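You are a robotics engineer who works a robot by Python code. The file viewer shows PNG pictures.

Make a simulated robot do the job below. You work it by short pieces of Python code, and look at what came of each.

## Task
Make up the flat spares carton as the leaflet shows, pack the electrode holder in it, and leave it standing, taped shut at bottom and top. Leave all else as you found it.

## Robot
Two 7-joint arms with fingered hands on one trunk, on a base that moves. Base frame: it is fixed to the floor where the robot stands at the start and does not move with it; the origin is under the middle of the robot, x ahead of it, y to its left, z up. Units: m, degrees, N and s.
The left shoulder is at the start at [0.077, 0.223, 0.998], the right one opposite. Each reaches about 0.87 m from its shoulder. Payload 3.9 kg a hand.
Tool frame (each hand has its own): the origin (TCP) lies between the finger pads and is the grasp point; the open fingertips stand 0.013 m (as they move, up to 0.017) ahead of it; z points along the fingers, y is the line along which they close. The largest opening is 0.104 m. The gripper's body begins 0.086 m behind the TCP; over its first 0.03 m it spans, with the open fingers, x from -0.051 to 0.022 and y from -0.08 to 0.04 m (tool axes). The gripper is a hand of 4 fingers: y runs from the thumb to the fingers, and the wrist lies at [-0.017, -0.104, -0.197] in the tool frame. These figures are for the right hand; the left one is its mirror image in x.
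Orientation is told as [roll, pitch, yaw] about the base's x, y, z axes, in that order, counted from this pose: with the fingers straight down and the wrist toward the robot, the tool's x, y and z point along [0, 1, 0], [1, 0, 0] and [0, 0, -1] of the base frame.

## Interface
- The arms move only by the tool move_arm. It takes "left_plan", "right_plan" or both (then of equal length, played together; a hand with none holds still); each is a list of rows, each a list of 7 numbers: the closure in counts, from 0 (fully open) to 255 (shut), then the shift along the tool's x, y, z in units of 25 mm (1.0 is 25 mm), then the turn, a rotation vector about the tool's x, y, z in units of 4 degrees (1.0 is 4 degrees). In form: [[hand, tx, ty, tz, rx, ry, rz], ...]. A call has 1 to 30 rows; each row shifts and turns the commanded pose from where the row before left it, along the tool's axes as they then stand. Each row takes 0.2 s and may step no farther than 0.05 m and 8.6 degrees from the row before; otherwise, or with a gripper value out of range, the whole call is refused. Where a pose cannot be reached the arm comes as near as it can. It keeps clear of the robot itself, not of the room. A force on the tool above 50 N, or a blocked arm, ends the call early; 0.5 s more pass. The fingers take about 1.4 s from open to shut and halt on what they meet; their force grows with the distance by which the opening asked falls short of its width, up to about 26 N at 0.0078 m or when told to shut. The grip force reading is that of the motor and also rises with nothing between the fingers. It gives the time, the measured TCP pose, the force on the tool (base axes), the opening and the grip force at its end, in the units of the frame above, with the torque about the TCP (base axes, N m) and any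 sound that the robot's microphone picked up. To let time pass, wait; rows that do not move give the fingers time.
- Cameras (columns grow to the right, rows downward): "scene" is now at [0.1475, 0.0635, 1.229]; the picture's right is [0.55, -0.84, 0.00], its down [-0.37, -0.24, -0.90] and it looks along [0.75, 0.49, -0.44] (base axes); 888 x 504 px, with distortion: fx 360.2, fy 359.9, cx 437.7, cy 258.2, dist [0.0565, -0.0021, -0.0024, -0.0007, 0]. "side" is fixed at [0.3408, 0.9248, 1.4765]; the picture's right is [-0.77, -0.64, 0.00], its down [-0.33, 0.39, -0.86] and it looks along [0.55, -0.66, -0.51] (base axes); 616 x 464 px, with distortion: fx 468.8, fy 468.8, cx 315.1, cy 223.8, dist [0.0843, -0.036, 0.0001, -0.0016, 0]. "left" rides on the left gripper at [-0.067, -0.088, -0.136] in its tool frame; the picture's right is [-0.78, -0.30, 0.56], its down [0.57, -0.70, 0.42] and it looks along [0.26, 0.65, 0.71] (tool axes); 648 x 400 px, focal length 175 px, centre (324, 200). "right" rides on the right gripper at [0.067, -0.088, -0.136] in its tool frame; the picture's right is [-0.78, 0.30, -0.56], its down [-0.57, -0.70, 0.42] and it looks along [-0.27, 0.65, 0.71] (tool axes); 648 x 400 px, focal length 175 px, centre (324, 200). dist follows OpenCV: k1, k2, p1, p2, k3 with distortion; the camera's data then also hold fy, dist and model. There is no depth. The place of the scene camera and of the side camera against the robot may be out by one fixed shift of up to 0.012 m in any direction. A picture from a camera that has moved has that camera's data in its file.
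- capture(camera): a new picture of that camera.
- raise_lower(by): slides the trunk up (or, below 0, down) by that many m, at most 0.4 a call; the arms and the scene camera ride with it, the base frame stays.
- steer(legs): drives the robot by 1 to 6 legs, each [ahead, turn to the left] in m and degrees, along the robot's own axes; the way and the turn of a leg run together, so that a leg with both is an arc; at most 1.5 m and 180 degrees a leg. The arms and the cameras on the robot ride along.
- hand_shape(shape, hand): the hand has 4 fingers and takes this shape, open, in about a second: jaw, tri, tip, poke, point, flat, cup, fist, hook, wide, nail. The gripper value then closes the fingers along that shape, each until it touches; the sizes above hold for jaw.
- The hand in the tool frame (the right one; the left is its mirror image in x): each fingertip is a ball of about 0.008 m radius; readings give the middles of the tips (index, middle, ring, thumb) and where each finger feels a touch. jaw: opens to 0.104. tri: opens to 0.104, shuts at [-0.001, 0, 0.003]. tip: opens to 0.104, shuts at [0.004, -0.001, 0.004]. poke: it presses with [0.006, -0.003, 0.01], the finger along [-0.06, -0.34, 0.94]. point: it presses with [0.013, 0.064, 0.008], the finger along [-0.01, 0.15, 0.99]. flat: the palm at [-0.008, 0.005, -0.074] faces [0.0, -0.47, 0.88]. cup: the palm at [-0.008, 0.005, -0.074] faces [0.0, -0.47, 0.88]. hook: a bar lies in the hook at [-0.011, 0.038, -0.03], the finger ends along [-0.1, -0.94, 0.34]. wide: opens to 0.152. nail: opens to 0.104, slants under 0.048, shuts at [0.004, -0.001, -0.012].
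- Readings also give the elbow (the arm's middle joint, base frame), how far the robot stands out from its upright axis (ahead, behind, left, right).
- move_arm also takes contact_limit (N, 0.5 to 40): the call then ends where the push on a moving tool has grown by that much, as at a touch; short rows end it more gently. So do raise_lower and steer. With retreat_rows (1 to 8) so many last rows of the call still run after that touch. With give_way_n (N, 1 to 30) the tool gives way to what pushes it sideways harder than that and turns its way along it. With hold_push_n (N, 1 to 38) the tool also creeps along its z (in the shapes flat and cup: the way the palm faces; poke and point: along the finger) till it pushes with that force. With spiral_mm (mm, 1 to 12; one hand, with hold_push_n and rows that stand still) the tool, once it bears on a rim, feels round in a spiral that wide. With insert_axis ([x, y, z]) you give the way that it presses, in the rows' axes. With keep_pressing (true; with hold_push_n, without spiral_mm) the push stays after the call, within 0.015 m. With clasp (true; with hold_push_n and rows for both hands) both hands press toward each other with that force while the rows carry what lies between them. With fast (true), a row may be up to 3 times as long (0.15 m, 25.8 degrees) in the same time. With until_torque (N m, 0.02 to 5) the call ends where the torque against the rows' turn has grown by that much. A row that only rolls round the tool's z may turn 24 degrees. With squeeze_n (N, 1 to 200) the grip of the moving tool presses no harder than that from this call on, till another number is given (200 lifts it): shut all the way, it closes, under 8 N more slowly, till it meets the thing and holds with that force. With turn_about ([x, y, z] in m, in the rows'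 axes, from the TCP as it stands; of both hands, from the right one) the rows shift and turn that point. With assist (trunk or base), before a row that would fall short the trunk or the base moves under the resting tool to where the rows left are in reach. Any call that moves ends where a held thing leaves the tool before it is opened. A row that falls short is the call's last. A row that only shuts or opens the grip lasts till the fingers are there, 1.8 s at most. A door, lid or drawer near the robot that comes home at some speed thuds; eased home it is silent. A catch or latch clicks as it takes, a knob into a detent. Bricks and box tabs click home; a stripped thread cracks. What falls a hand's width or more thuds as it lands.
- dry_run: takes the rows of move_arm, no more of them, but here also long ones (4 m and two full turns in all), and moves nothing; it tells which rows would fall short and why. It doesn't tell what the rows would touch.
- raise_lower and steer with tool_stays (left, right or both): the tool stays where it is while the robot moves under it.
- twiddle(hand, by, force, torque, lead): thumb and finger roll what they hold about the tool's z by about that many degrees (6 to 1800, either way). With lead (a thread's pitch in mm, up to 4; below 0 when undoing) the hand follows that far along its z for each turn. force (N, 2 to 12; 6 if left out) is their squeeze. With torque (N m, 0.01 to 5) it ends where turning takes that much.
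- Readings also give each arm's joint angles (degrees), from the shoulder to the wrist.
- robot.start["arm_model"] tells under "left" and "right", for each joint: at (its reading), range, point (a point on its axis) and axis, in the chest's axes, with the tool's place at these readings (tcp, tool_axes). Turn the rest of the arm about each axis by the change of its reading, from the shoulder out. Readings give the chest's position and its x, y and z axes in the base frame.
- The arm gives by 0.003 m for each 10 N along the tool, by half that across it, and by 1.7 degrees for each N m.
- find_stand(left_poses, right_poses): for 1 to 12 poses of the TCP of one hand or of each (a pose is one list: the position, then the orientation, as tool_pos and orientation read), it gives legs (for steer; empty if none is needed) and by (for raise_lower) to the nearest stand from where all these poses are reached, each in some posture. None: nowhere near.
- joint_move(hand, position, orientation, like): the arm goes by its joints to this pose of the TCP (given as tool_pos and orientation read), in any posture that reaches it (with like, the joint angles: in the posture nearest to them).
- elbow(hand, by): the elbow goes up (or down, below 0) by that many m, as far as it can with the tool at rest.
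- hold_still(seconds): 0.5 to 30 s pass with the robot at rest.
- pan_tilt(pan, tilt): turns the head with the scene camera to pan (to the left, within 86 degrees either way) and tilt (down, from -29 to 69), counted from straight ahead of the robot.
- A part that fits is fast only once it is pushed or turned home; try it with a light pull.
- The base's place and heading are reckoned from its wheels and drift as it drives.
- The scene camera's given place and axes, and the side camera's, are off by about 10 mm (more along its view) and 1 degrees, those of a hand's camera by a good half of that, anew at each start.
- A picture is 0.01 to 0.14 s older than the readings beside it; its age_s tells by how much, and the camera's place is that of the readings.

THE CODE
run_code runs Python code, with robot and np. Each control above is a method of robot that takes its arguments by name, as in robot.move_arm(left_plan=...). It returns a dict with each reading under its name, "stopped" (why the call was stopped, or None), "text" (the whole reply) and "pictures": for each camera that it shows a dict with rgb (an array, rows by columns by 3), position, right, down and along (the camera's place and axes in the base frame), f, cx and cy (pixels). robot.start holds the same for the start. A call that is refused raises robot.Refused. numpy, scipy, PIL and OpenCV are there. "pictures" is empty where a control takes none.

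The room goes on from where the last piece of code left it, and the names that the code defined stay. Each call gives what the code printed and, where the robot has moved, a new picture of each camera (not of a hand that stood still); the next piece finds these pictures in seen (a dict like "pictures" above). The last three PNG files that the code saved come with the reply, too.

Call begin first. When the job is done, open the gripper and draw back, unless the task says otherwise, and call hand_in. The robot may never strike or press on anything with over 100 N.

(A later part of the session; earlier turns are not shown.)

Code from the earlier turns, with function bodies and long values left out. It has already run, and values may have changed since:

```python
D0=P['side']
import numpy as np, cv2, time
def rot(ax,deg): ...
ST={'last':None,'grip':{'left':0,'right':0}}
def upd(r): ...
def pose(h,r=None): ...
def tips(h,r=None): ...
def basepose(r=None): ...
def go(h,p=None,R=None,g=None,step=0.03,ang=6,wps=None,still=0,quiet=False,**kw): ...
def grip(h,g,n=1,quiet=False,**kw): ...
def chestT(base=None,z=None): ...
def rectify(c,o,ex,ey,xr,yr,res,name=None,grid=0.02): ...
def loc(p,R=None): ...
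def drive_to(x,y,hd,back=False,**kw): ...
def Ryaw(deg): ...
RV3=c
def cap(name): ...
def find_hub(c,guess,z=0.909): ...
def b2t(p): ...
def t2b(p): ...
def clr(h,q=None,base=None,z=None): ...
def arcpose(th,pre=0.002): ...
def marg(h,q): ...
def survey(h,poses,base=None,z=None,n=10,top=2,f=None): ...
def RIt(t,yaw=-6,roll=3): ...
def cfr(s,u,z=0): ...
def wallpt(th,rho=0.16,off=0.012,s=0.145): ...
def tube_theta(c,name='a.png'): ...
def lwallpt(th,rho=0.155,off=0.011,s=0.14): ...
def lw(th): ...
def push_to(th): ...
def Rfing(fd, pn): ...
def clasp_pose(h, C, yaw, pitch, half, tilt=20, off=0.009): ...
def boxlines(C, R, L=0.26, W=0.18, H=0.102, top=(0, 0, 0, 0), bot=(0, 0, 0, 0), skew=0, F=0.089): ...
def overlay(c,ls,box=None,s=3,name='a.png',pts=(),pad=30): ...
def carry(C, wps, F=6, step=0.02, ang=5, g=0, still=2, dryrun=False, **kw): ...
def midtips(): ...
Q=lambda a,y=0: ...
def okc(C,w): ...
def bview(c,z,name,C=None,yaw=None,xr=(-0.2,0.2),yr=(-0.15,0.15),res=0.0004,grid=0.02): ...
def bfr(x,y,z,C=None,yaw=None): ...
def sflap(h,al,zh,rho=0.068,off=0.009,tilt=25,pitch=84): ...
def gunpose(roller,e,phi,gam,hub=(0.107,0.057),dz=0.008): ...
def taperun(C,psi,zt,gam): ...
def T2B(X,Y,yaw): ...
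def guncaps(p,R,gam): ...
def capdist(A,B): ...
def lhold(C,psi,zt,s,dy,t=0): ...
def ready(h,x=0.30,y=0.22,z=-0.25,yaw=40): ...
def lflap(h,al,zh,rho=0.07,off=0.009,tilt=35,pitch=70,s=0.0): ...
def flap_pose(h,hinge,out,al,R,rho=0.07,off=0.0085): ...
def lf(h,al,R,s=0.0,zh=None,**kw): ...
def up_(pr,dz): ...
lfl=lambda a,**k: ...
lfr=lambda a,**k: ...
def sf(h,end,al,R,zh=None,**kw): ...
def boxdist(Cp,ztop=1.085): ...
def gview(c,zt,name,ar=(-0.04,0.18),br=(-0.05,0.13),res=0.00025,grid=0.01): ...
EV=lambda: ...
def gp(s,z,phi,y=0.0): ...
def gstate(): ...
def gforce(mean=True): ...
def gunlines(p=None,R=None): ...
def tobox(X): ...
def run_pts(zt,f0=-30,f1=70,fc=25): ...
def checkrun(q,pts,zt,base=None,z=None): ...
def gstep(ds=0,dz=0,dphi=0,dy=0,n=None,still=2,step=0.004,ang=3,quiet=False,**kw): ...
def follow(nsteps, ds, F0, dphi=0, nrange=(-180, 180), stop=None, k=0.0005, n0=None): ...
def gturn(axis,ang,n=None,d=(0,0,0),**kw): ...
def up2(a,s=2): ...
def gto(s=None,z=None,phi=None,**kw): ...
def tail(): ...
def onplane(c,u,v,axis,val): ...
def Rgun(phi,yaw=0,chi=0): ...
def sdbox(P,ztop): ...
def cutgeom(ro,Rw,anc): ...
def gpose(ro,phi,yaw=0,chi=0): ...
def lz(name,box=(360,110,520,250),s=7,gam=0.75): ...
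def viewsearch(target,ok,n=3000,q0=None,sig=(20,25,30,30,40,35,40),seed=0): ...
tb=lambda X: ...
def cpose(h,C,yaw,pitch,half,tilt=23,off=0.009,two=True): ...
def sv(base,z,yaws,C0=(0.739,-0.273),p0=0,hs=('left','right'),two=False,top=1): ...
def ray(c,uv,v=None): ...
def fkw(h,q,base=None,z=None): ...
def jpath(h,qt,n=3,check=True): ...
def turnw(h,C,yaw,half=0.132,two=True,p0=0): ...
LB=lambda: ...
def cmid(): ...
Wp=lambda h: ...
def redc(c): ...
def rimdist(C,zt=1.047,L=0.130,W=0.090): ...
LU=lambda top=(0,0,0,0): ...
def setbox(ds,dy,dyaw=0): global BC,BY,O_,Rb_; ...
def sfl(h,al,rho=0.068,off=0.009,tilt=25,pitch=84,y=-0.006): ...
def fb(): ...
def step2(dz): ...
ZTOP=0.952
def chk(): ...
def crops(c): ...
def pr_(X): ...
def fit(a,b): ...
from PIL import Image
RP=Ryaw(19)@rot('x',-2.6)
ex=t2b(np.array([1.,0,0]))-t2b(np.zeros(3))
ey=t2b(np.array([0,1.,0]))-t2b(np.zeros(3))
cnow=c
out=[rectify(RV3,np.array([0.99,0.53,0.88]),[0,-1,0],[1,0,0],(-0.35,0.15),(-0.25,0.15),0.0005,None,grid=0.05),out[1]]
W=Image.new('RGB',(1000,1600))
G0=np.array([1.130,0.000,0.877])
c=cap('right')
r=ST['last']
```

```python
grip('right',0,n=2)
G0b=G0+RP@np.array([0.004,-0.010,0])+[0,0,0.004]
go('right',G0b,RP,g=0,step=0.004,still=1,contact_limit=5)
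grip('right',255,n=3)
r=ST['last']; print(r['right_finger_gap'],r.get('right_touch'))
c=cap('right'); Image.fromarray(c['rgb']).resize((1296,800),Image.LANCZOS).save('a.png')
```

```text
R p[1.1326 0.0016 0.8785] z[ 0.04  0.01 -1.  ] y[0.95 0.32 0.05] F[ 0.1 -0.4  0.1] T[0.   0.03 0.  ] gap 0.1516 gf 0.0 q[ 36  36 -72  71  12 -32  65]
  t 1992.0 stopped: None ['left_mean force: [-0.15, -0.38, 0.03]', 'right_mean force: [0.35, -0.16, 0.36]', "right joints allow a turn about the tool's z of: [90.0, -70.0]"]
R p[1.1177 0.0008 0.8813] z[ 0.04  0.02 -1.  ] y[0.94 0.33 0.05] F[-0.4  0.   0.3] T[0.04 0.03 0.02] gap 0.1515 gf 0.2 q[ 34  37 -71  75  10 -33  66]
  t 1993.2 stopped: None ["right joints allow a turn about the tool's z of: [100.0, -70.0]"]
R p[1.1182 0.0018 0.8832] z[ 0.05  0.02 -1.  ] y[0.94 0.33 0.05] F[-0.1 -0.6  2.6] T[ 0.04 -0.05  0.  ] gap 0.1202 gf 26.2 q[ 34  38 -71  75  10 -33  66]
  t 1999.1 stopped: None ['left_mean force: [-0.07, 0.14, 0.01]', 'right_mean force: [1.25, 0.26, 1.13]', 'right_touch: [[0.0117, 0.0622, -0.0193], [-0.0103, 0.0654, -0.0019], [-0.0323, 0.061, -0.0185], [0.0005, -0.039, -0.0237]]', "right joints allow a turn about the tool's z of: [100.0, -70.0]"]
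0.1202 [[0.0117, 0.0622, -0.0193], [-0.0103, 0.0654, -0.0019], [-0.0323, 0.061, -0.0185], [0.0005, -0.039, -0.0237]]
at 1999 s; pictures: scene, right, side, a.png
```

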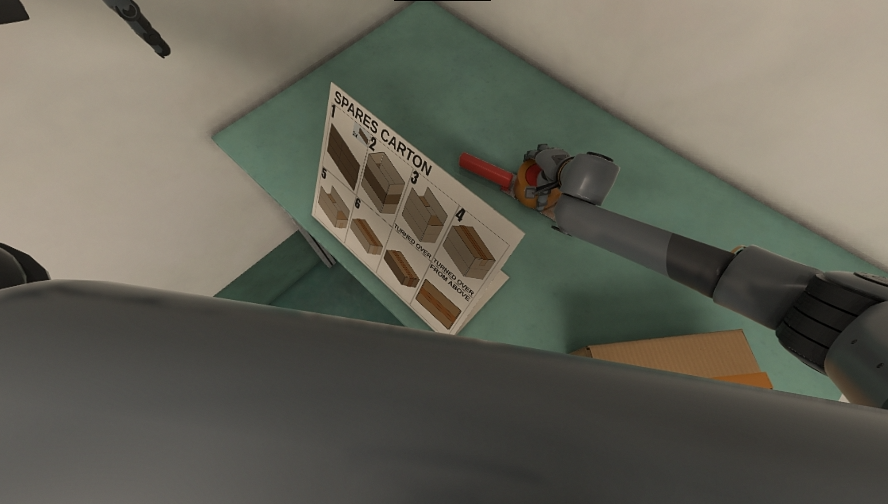

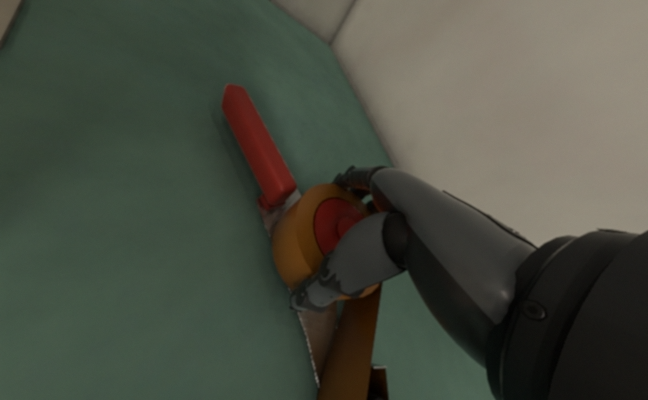

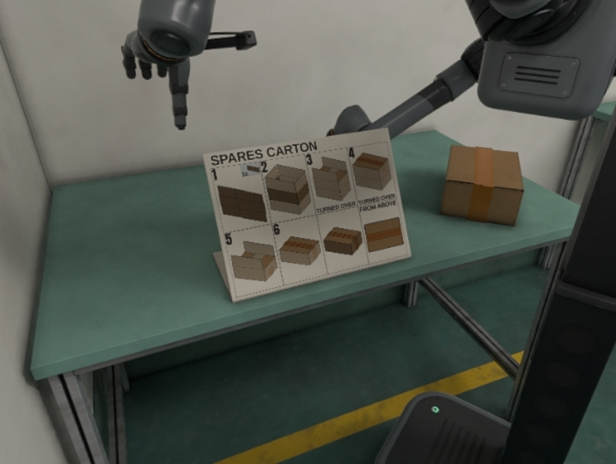

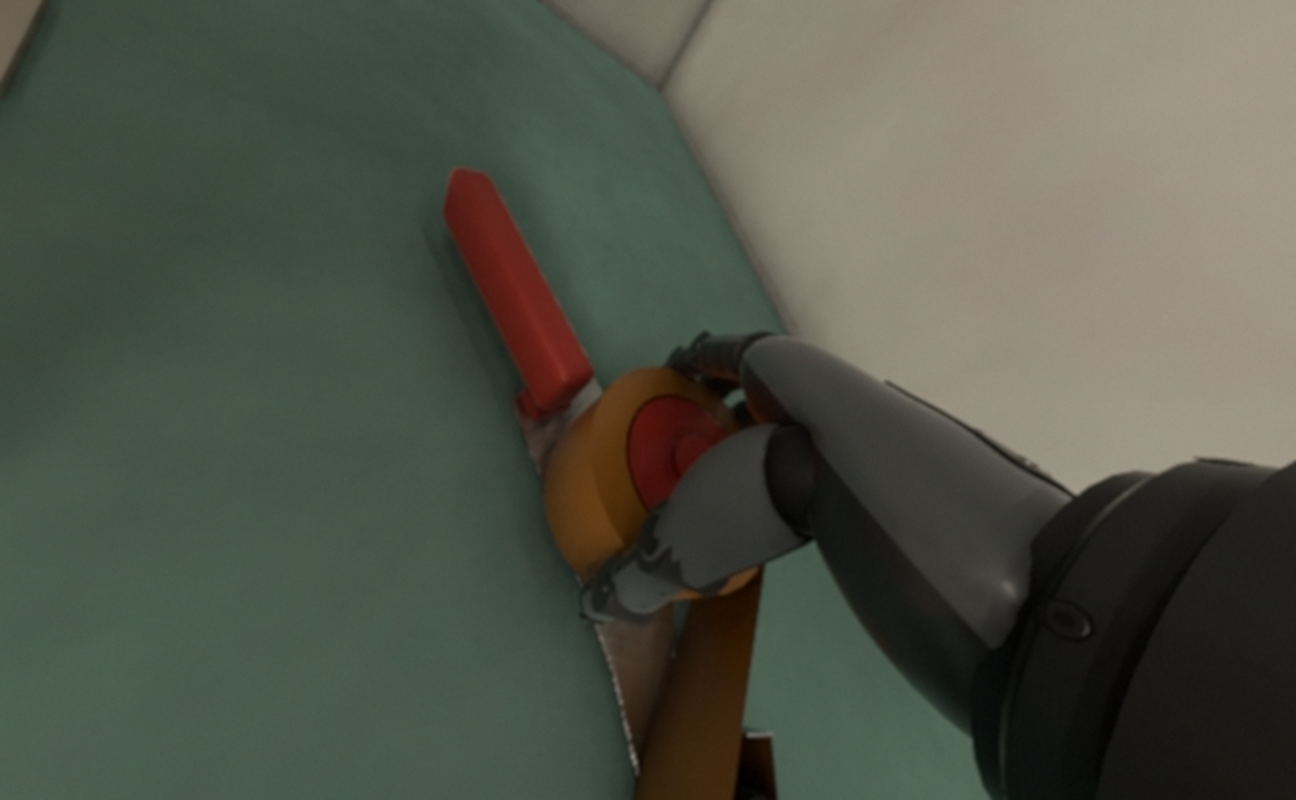

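```python
p,R=pose('right')
go('right',p+[0,0,0.007],R,g=255,step=0.003,still=2)
G1=p+[-0.0242,0.0163,0]; RP1=rot('z',-4)@R
go('right',G1+[0,0,0.007],RP1,g=255,step=0.006,ang=2,contact_limit=6); print(clr('right'))
go('right',G1+[0,0,-0.003],RP1,g=255,step=0.002,contact_limit=5)
r=upd(robot.move_arm(right_plan=[[255,0,0,0,0,0,0]]*3)); print(pose('right')[0],r['right_mean force'],r['right_torque'])
```

```text
R p[1.1185 0.0014 0.8861] z[ 0.04  0.02 -1.  ] y[0.94 0.33 0.04] F[ 0.4  0.2 -3.3] T[-0.06  0.08 -0.05] gap 0.1204 gf 25.5 q[ 35  39 -73  76  11 -33  67]
  t 2000.6 stopped: None ['left_mean force: [-0.29, 0.01, 0.02]', 'right_mean force: [0.05, -0.02, -3.85]', 'right_touch: [[0.0122, 0.061, -0.0198], [-0.0098, 0.065, -0.0021], [-0.0317, 0.0605, -0.0199], [0.0004, -0.039, -0.0245]]', "right joints allow a turn about the tool's z of: [100.0, -80.0]"]
R p[1.0933 0.0174 0.8915] z[ 0.05  0.02 -1.  ] y[0.96 0.27 0.05] F[ 0.   0.6 -3.2] T[-0.04  0.09  0.  ] gap 0.1211 gf 25.7 q[ 32  38 -70  82   5 -40  72]
  t 2002.3 stopped: None ['right_touch: [[0.0115, 0.0613, -0.0188], [-0.0102, 0.0658, -0.0017], [-0.0312, 0.0595, -0.0188], [0.0009, -0.0389, -0.0236]]', "right joints allow a turn about the tool's z of: [110.0, -100.0]"]
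('fore', 0.071, 0.29, 'palm', 0.09)
R p[1.0944 0.0173 0.8822] z[ 0.05  0.02 -1.  ] y[0.96 0.26 0.05] F[-0.3 -0.4 -4. ] T[-0.03  0.06 -0.01] gap 0.121 gf 25.9 q[ 31  36 -70  79   3 -39  73]
  t 2004.3 stopped: stopped in row 6 (right hand): the force on the tool changed by as much as was asked; the commanded pose now lies on the row's line, as far along as the tool got ['right_touch: [[0.0121, 0.0607, -0.0199], [-0.0096, 0.0651, -0.0023], [-0.0326, 0.06, -0.0191], [0.0012, -0.0391, -0.0244]]', "right joints allow a turn about the tool's z of: [110.0, -90.0]", "stopped in row 6 (right hand): the force on the tool changed by as much as was asked; the commanded pose now lies on the row's line, as far along as the tool got"]
[1.0942 0.0184 0.8822] [-0.04, -0.45, -2.92] [0.05, 0.01, -0.05]
at 2005 s; pictures: scene, right, side
```

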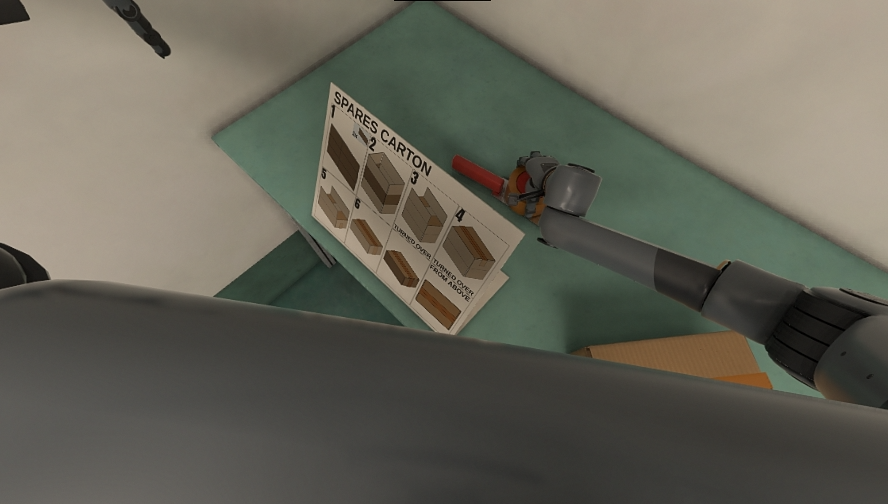

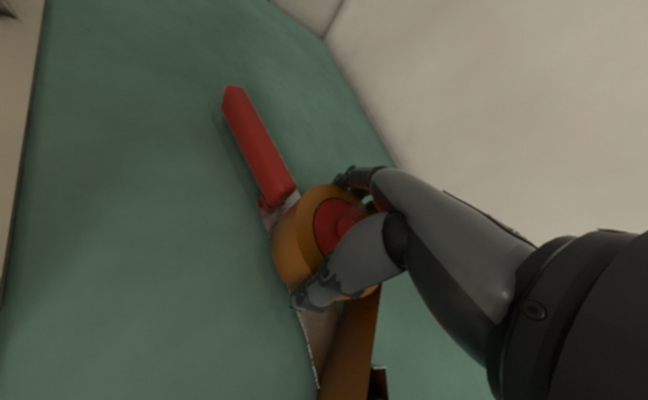

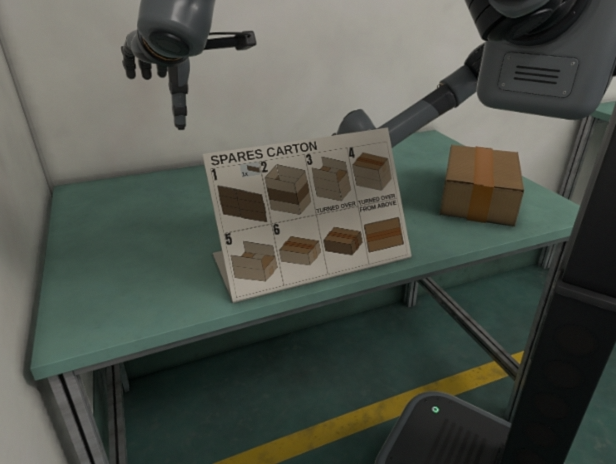

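```python
r=upd(robot.move_arm(right_plan=[[255,0,0,0.04,0,0,0]]+[[255,0,0,0,0,0,0]]*2)); print(pose('right')[0],r['right_mean force'])
grip('right',0,n=2)
p,R=pose('right')
go('right',p+[0,0,0.06],R,g=0,step=0.010,contact_limit=6); print(clr('right'))
go('right',np.array([1.1232,0.0082,1.0137]),RP,g=0,step=0.012,still=2,contact_limit=6); print(clr('right'))
c=cap('right'); h=find_hub(c,[1.10,0.013])[0]; print(h,'bench',b2t(np.r_[h,0.9]))
out[1]=rectify(c,t2b(np.array([0.99,0.53,0.88])),-ey,ex,(-0.35,0.15),(-0.25,0.15),0.0005,None,grid=0.05)
W=Image.new('RGB',(1000,1600)); W.paste(out[0],(0,0)); W.paste(out[1],(0,800)); W.save('a.png')
```

```text
[1.0941 0.0183 0.8822] [1.56, -0.1, -0.09]
R p[1.0941 0.0183 0.8824] z[ 0.05  0.02 -1.  ] y[0.96 0.26 0.06] F[-0.9  0.  -0.8] T[-0.01  0.01 -0.01] gap 0.1518 gf 0.1 q[ 31  36 -70  79   3 -39  73]
  t 2008.7 stopped: None ['left_mean force: [-0.09, 0.27, -0.12]', 'right_mean force: [-0.03, -0.04, -0.5]', "right joints allow a turn about the tool's z of: [110.0, -90.0]"]
R p[1.094  0.0187 0.9403] z[ 0.05  0.02 -1.  ] y[0.96 0.26 0.06] F[0.4 0.6 0.5] T[-0.01  0.04 -0.03] gap 0.1518 gf 0.0 q[ 32  42 -68  91   9 -47  70]
  t 2011.4 stopped: None ["right joints allow a turn about the tool's z of: [130.0, -50.0]"]
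('fore', 0.05, 0.291, 'palm', 0.138)
R p[1.1236 0.0084 1.0134] z[ 0.04  0.02 -1.  ] y[0.95 0.32 0.05] F[-0.9  0.5  0.4] T[-0.03  0.02  0.  ] gap 0.1518 gf 0.1 q[ 40  49 -66  98  23 -49  61]
  t 2015.2 stopped: None ['left_mean force: [0.24, 0.23, 0.73]', 'right_mean force: [0.18, -0.27, -0.03]', "right joints allow a turn about the tool's z of: [140.0, -40.0]"]
('fore', 0.088, 0.26, 'palm', 0.211)
[1.0966 0.0121] bench [0.9625 0.5255 0.9   ]
at 2015 s; pictures: scene, right, side, a.png
```

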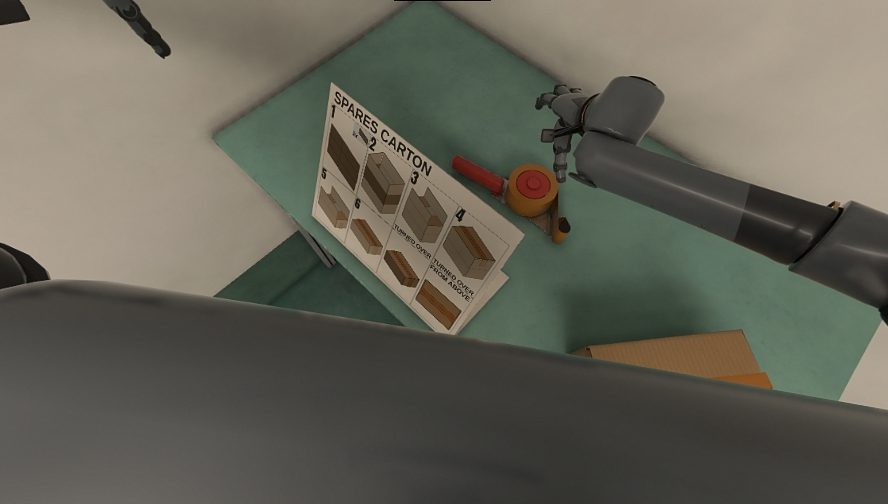

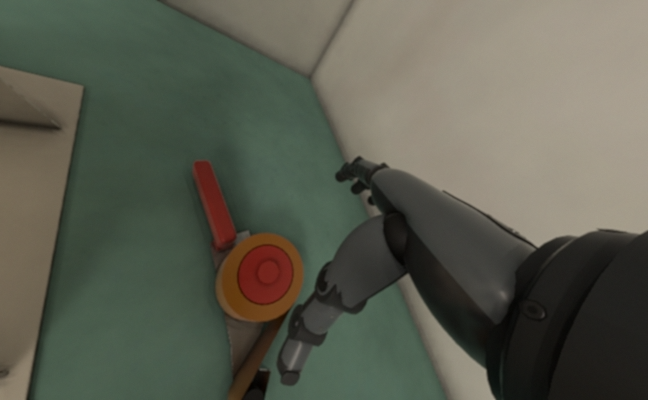

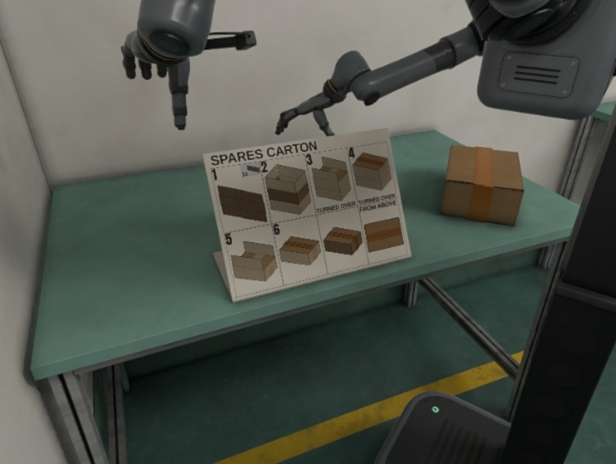

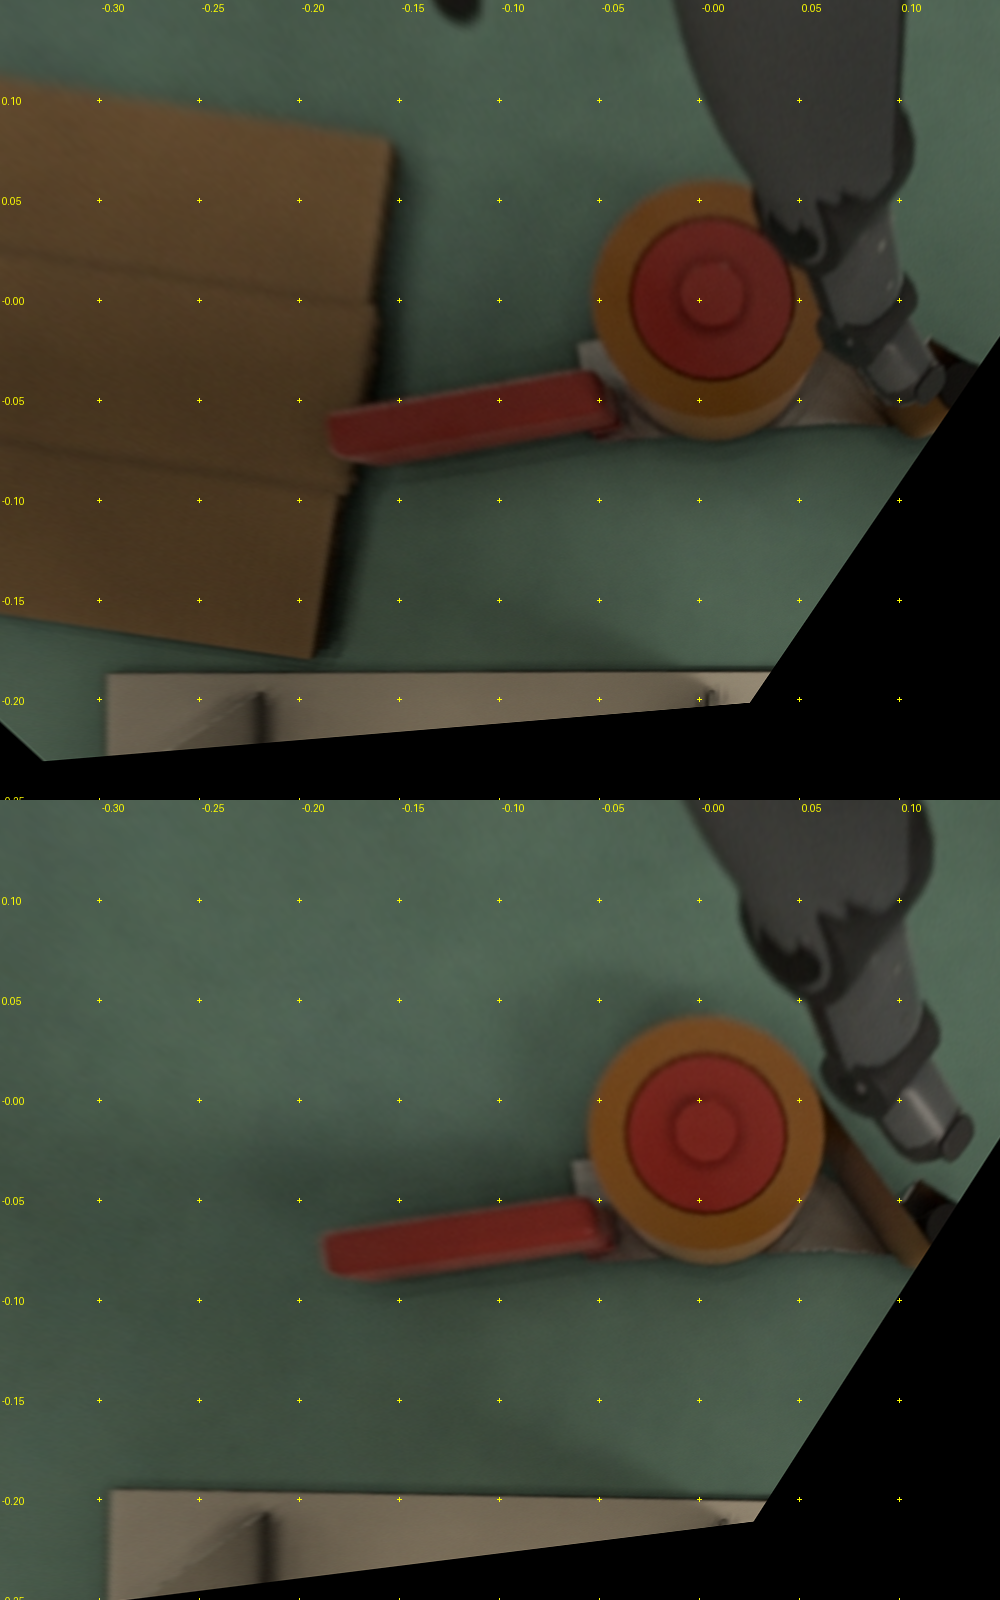

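```python
go('right',np.array([1.123,0.008,1.10]),RP,g=0,step=0.015); print(clr('right'))
go('right',loc([0.611,-0.088,-0.22]),Ryaw(basepose()[2]+14),g=0,step=0.015); print(clr('right'))
r=upd(robot.raise_lower(by=0.045)); print(r['stopped'],chestT()[0],clr('left'),clr('right'))
drive_to(0.329,-0.061,-25,back=True)
print(clr('left'),clr('right'))
d=cap('side'); W=Image.new('RGB',(1232,464)); W.paste(Image.fromarray(D0['rgb']),(0,0)); W.paste(Image.fromarray(d['rgb']),(616,0)); W.save('a.png')
import cv2
g0=cv2.cvtColor(D0['rgb'],cv2.COLOR_RGB2GRAY).astype('f4')[125:305,195:415]; g1=cv2.cvtColor(d['rgb'],cv2.COLOR_RGB2GRAY).astype('f4')[125:305,195:415]
print('leaflet shift px',cv2.phaseCorrelate(g0,g1))
```

```text
R p[1.1226 0.0074 1.0992] z[ 0.04  0.01 -1.  ] y[0.94 0.33 0.04] F[-0.1 -0.6  1.1] T[-0.01  0.01  0.02] gap 0.1518 gf 0.1 q[ 46  56 -63 109  34 -57  58]
  t 2016.7 stopped: None ["right joints allow a turn about the tool's z of: [130.0, -200.0]"]
('fore', 0.138, 0.259, 'palm', 0.295)
R p[1.1181 0.0499 1.1969] z[ 0.  0. -1.] y[0.94 0.34 0.01] F[ 0.2  0.1 -0.4] T[-0.01  0.   -0.02] gap 0.1518 gf 0.1 q[ 57  54 -59 112  46 -70  56]
  t 2018.8 stopped: None ["right joints allow a turn about the tool's z of: [130.0, -150.0]"]
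('cam', 0.209, 0.281, 'palm', 0.393)
None [0.5002 0.0725 1.4624] ('palm', 0.28, 0.227, 'palm', 0.512) ('cam', 0.249, 0.281, 'palm', 0.437)
[[0, 31.846739326624487], [-0.21709834177164963, 0], [0, -62.94673932662448]] [  0.328   -0.0609 -26.2   ] None []
('palm', 0.238, 0.449, 'palm', 0.512) ('cam', 0.412, 0.307, 'palm', 0.439)
leaflet shift px ((0.413226622600547, 0.05415358417646132), 0.9440558961467979)
at 2026 s; pictures: scene, right, left, side, a.png
```

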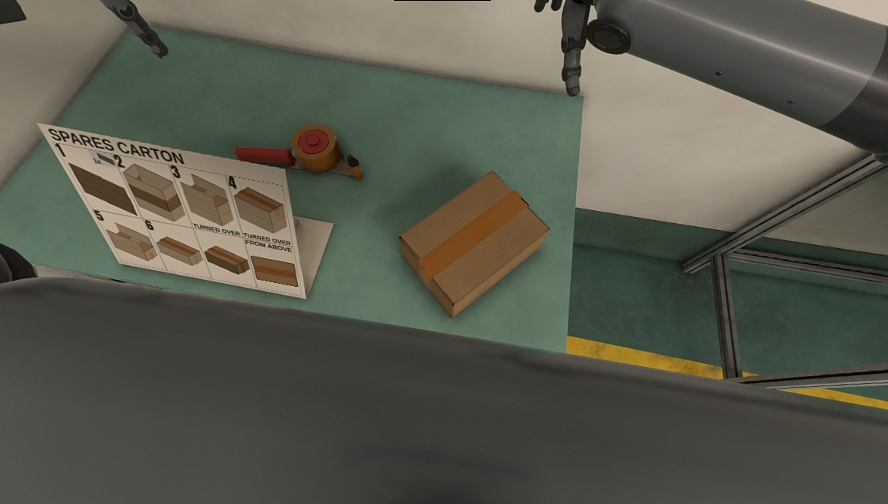

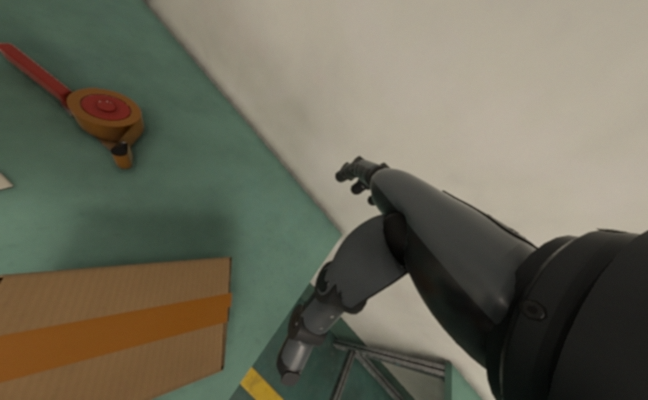

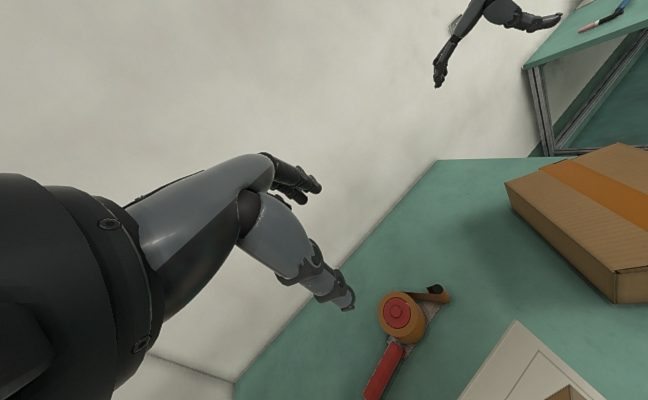

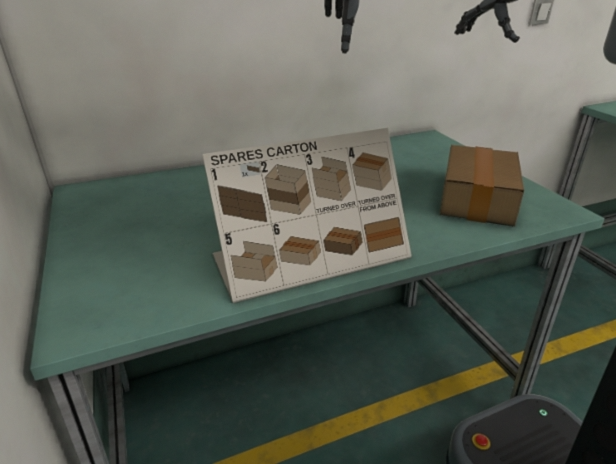

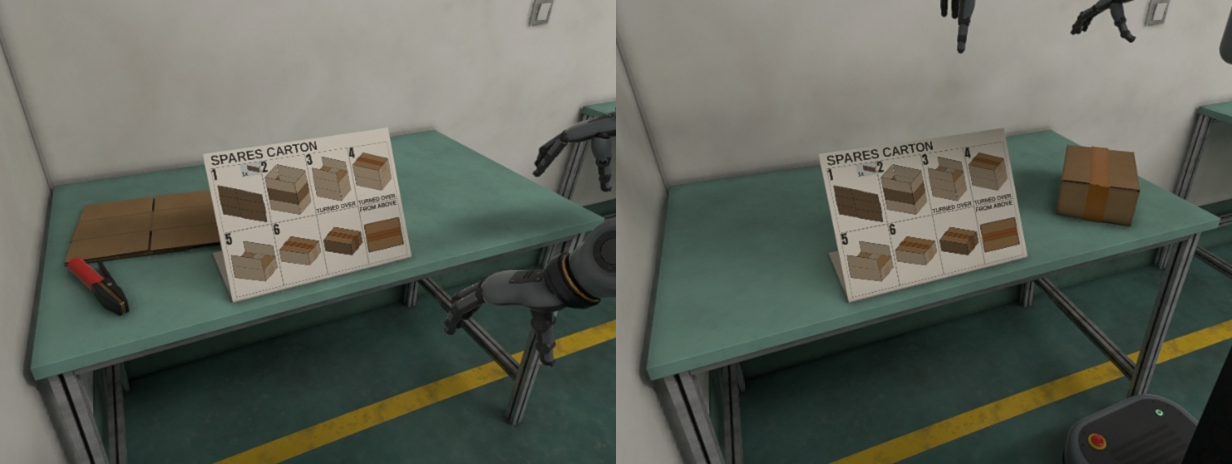

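```python
upd(robot.hold_still(seconds=10))
c=cap('scene'); bview(c,ZTOP,'a.png',xr=(-0.2,0.2),yr=(-0.15,0.15),res=0.0004,grid=0.05)
d=cap('side'); Image.fromarray(d['rgb'][120:240,420:560]).resize((1120,960),Image.LANCZOS).save('b.png')
b0=basepose()
for t in (0.1,0.2,0.25):
    bb=np.array([b0[0]-t*np.cos(np.radians(b0[2])),b0[1]-t*np.sin(np.radians(b0[2])),b0[2]]); print(bb,clr('left',base=bb),clr('right',base=bb))
print(ST['last']['left_finger_gap'],ST['last']['right_finger_gap'],np.round(tips('left'),3))
```

```text
[  0.2383  -0.0167 -26.2   ] ('palm', 0.242, 0.549, 'palm', 0.513) ('cam', 0.407, 0.407, 'palm', 0.439)
[  0.1485   0.0274 -26.2   ] ('palm', 0.267, 0.552, 'palm', 0.514) ('palm', 0.408, 0.507, 'palm', 0.439)
[  0.1037   0.0495 -26.2   ] ('palm', 0.29, 0.554, 'palm', 0.515) ('palm', 0.41, 0.557, 'palm', 0.439)
0.1012 0.1518 [[0.994 0.013 1.335]
 [1.013 0.026 1.335]
 [1.032 0.041 1.339]
 [0.938 0.106 1.286]]
at 2036 s; pictures: scene, side, a.png, b.png
```

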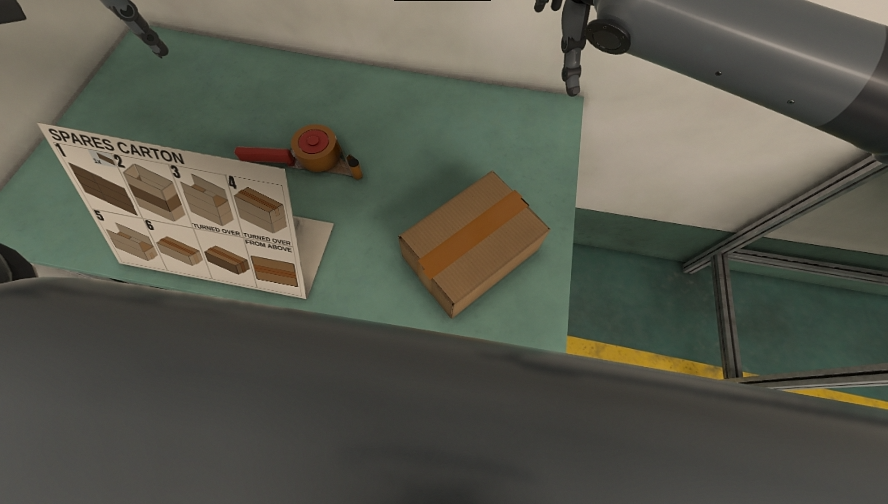

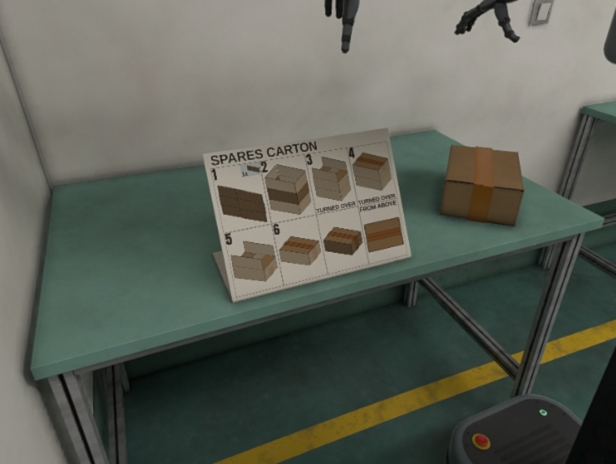

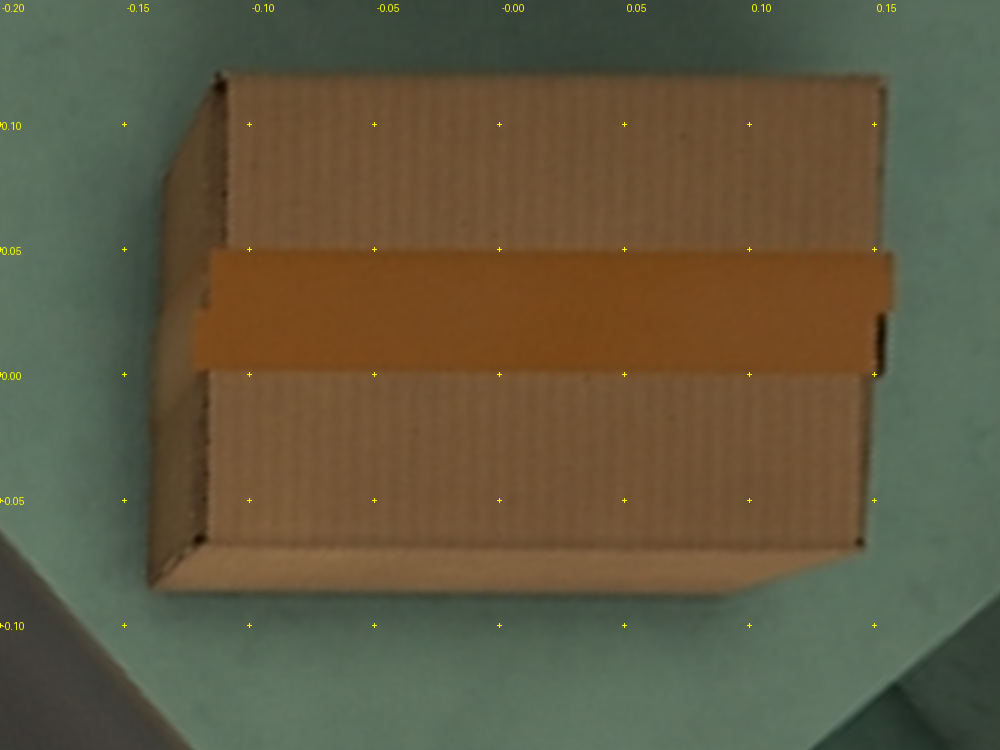

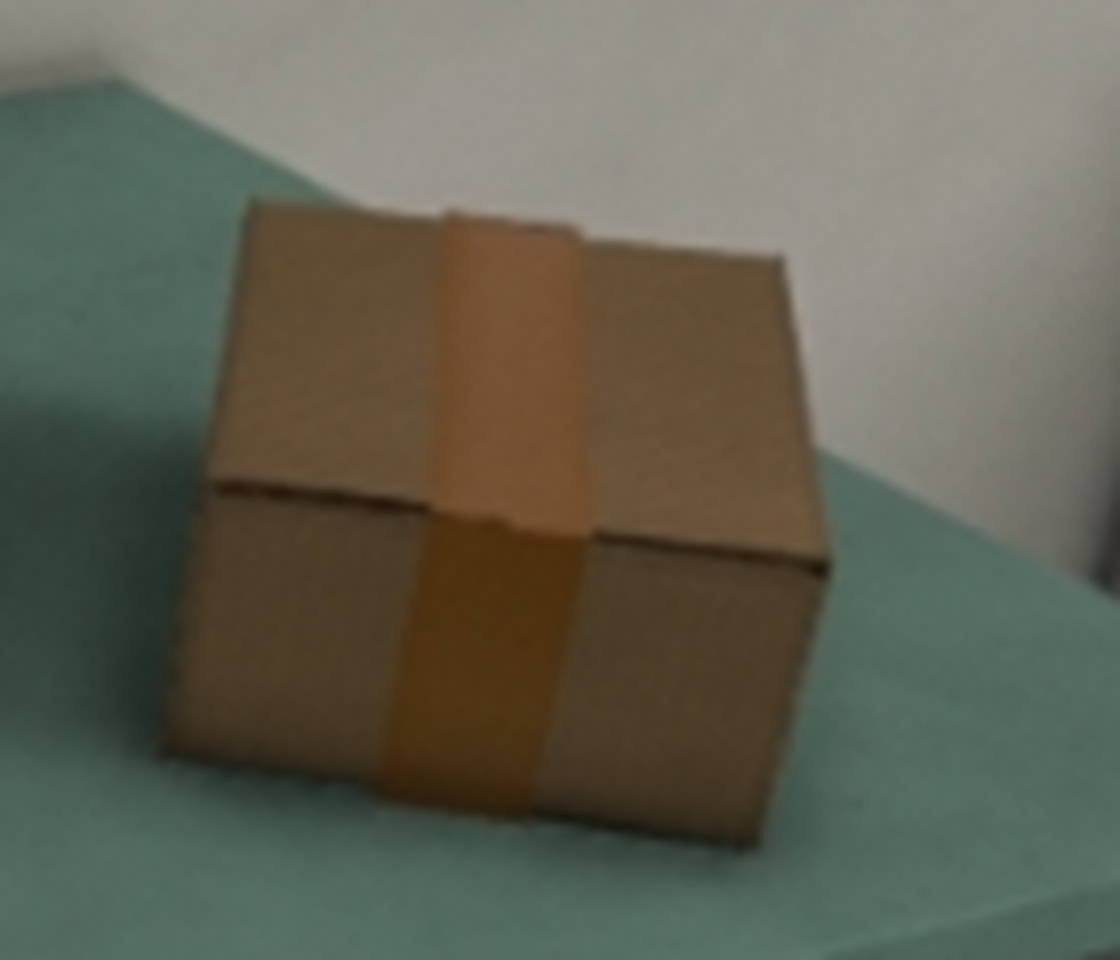

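```python
r=upd(robot.steer(legs=[[-0.22,0]])); print(r['stopped'],basepose(),clr('left'),clr('right'))
```

```text
None [  0.1246   0.0374 -26.3   ] ('palm', 0.277, 0.555, 'palm', 0.513) ('palm', 0.41, 0.533, 'palm', 0.438)
at 2038 s; pictures: scene, right, left, side
```

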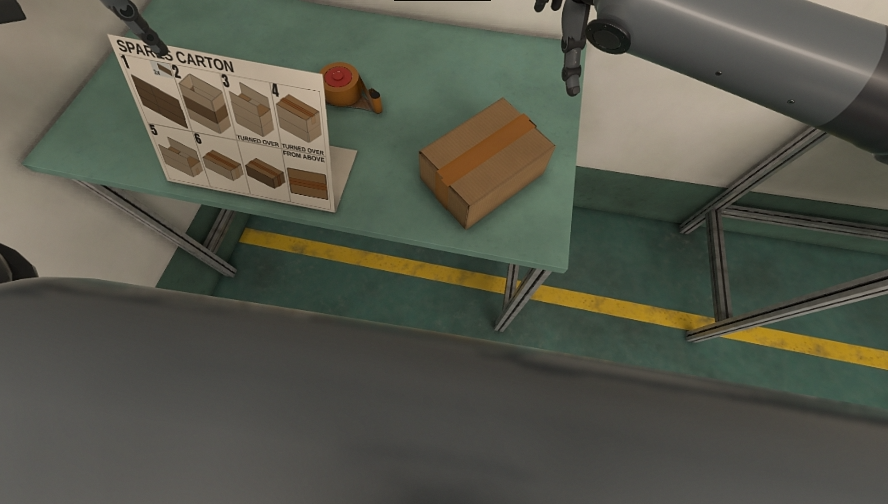

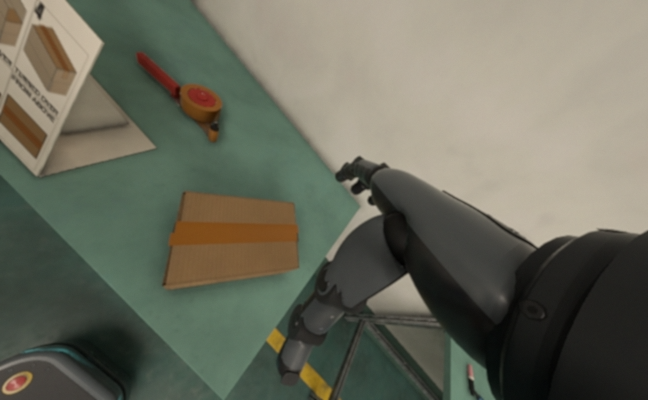

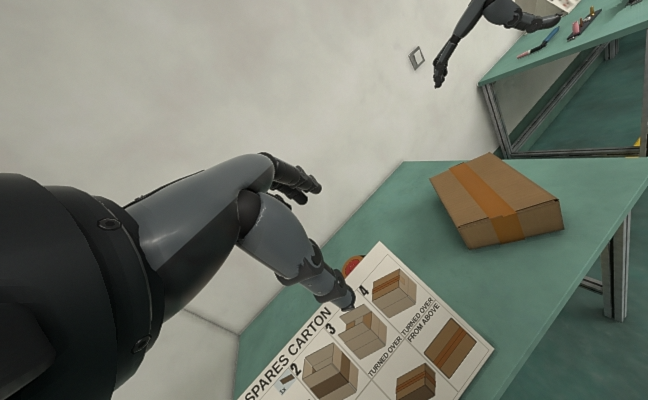

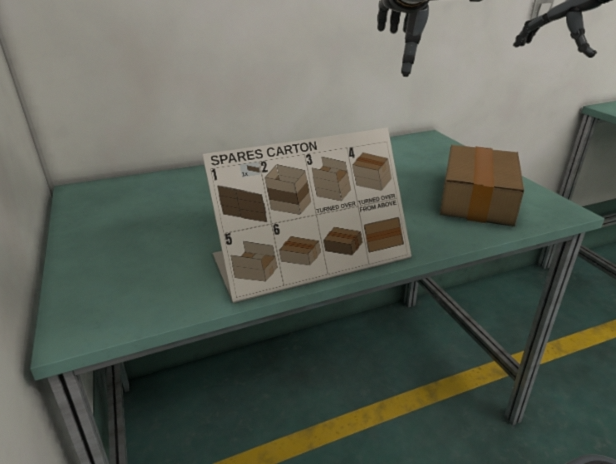

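Request:
hand_in()

```text
Handed in.
```

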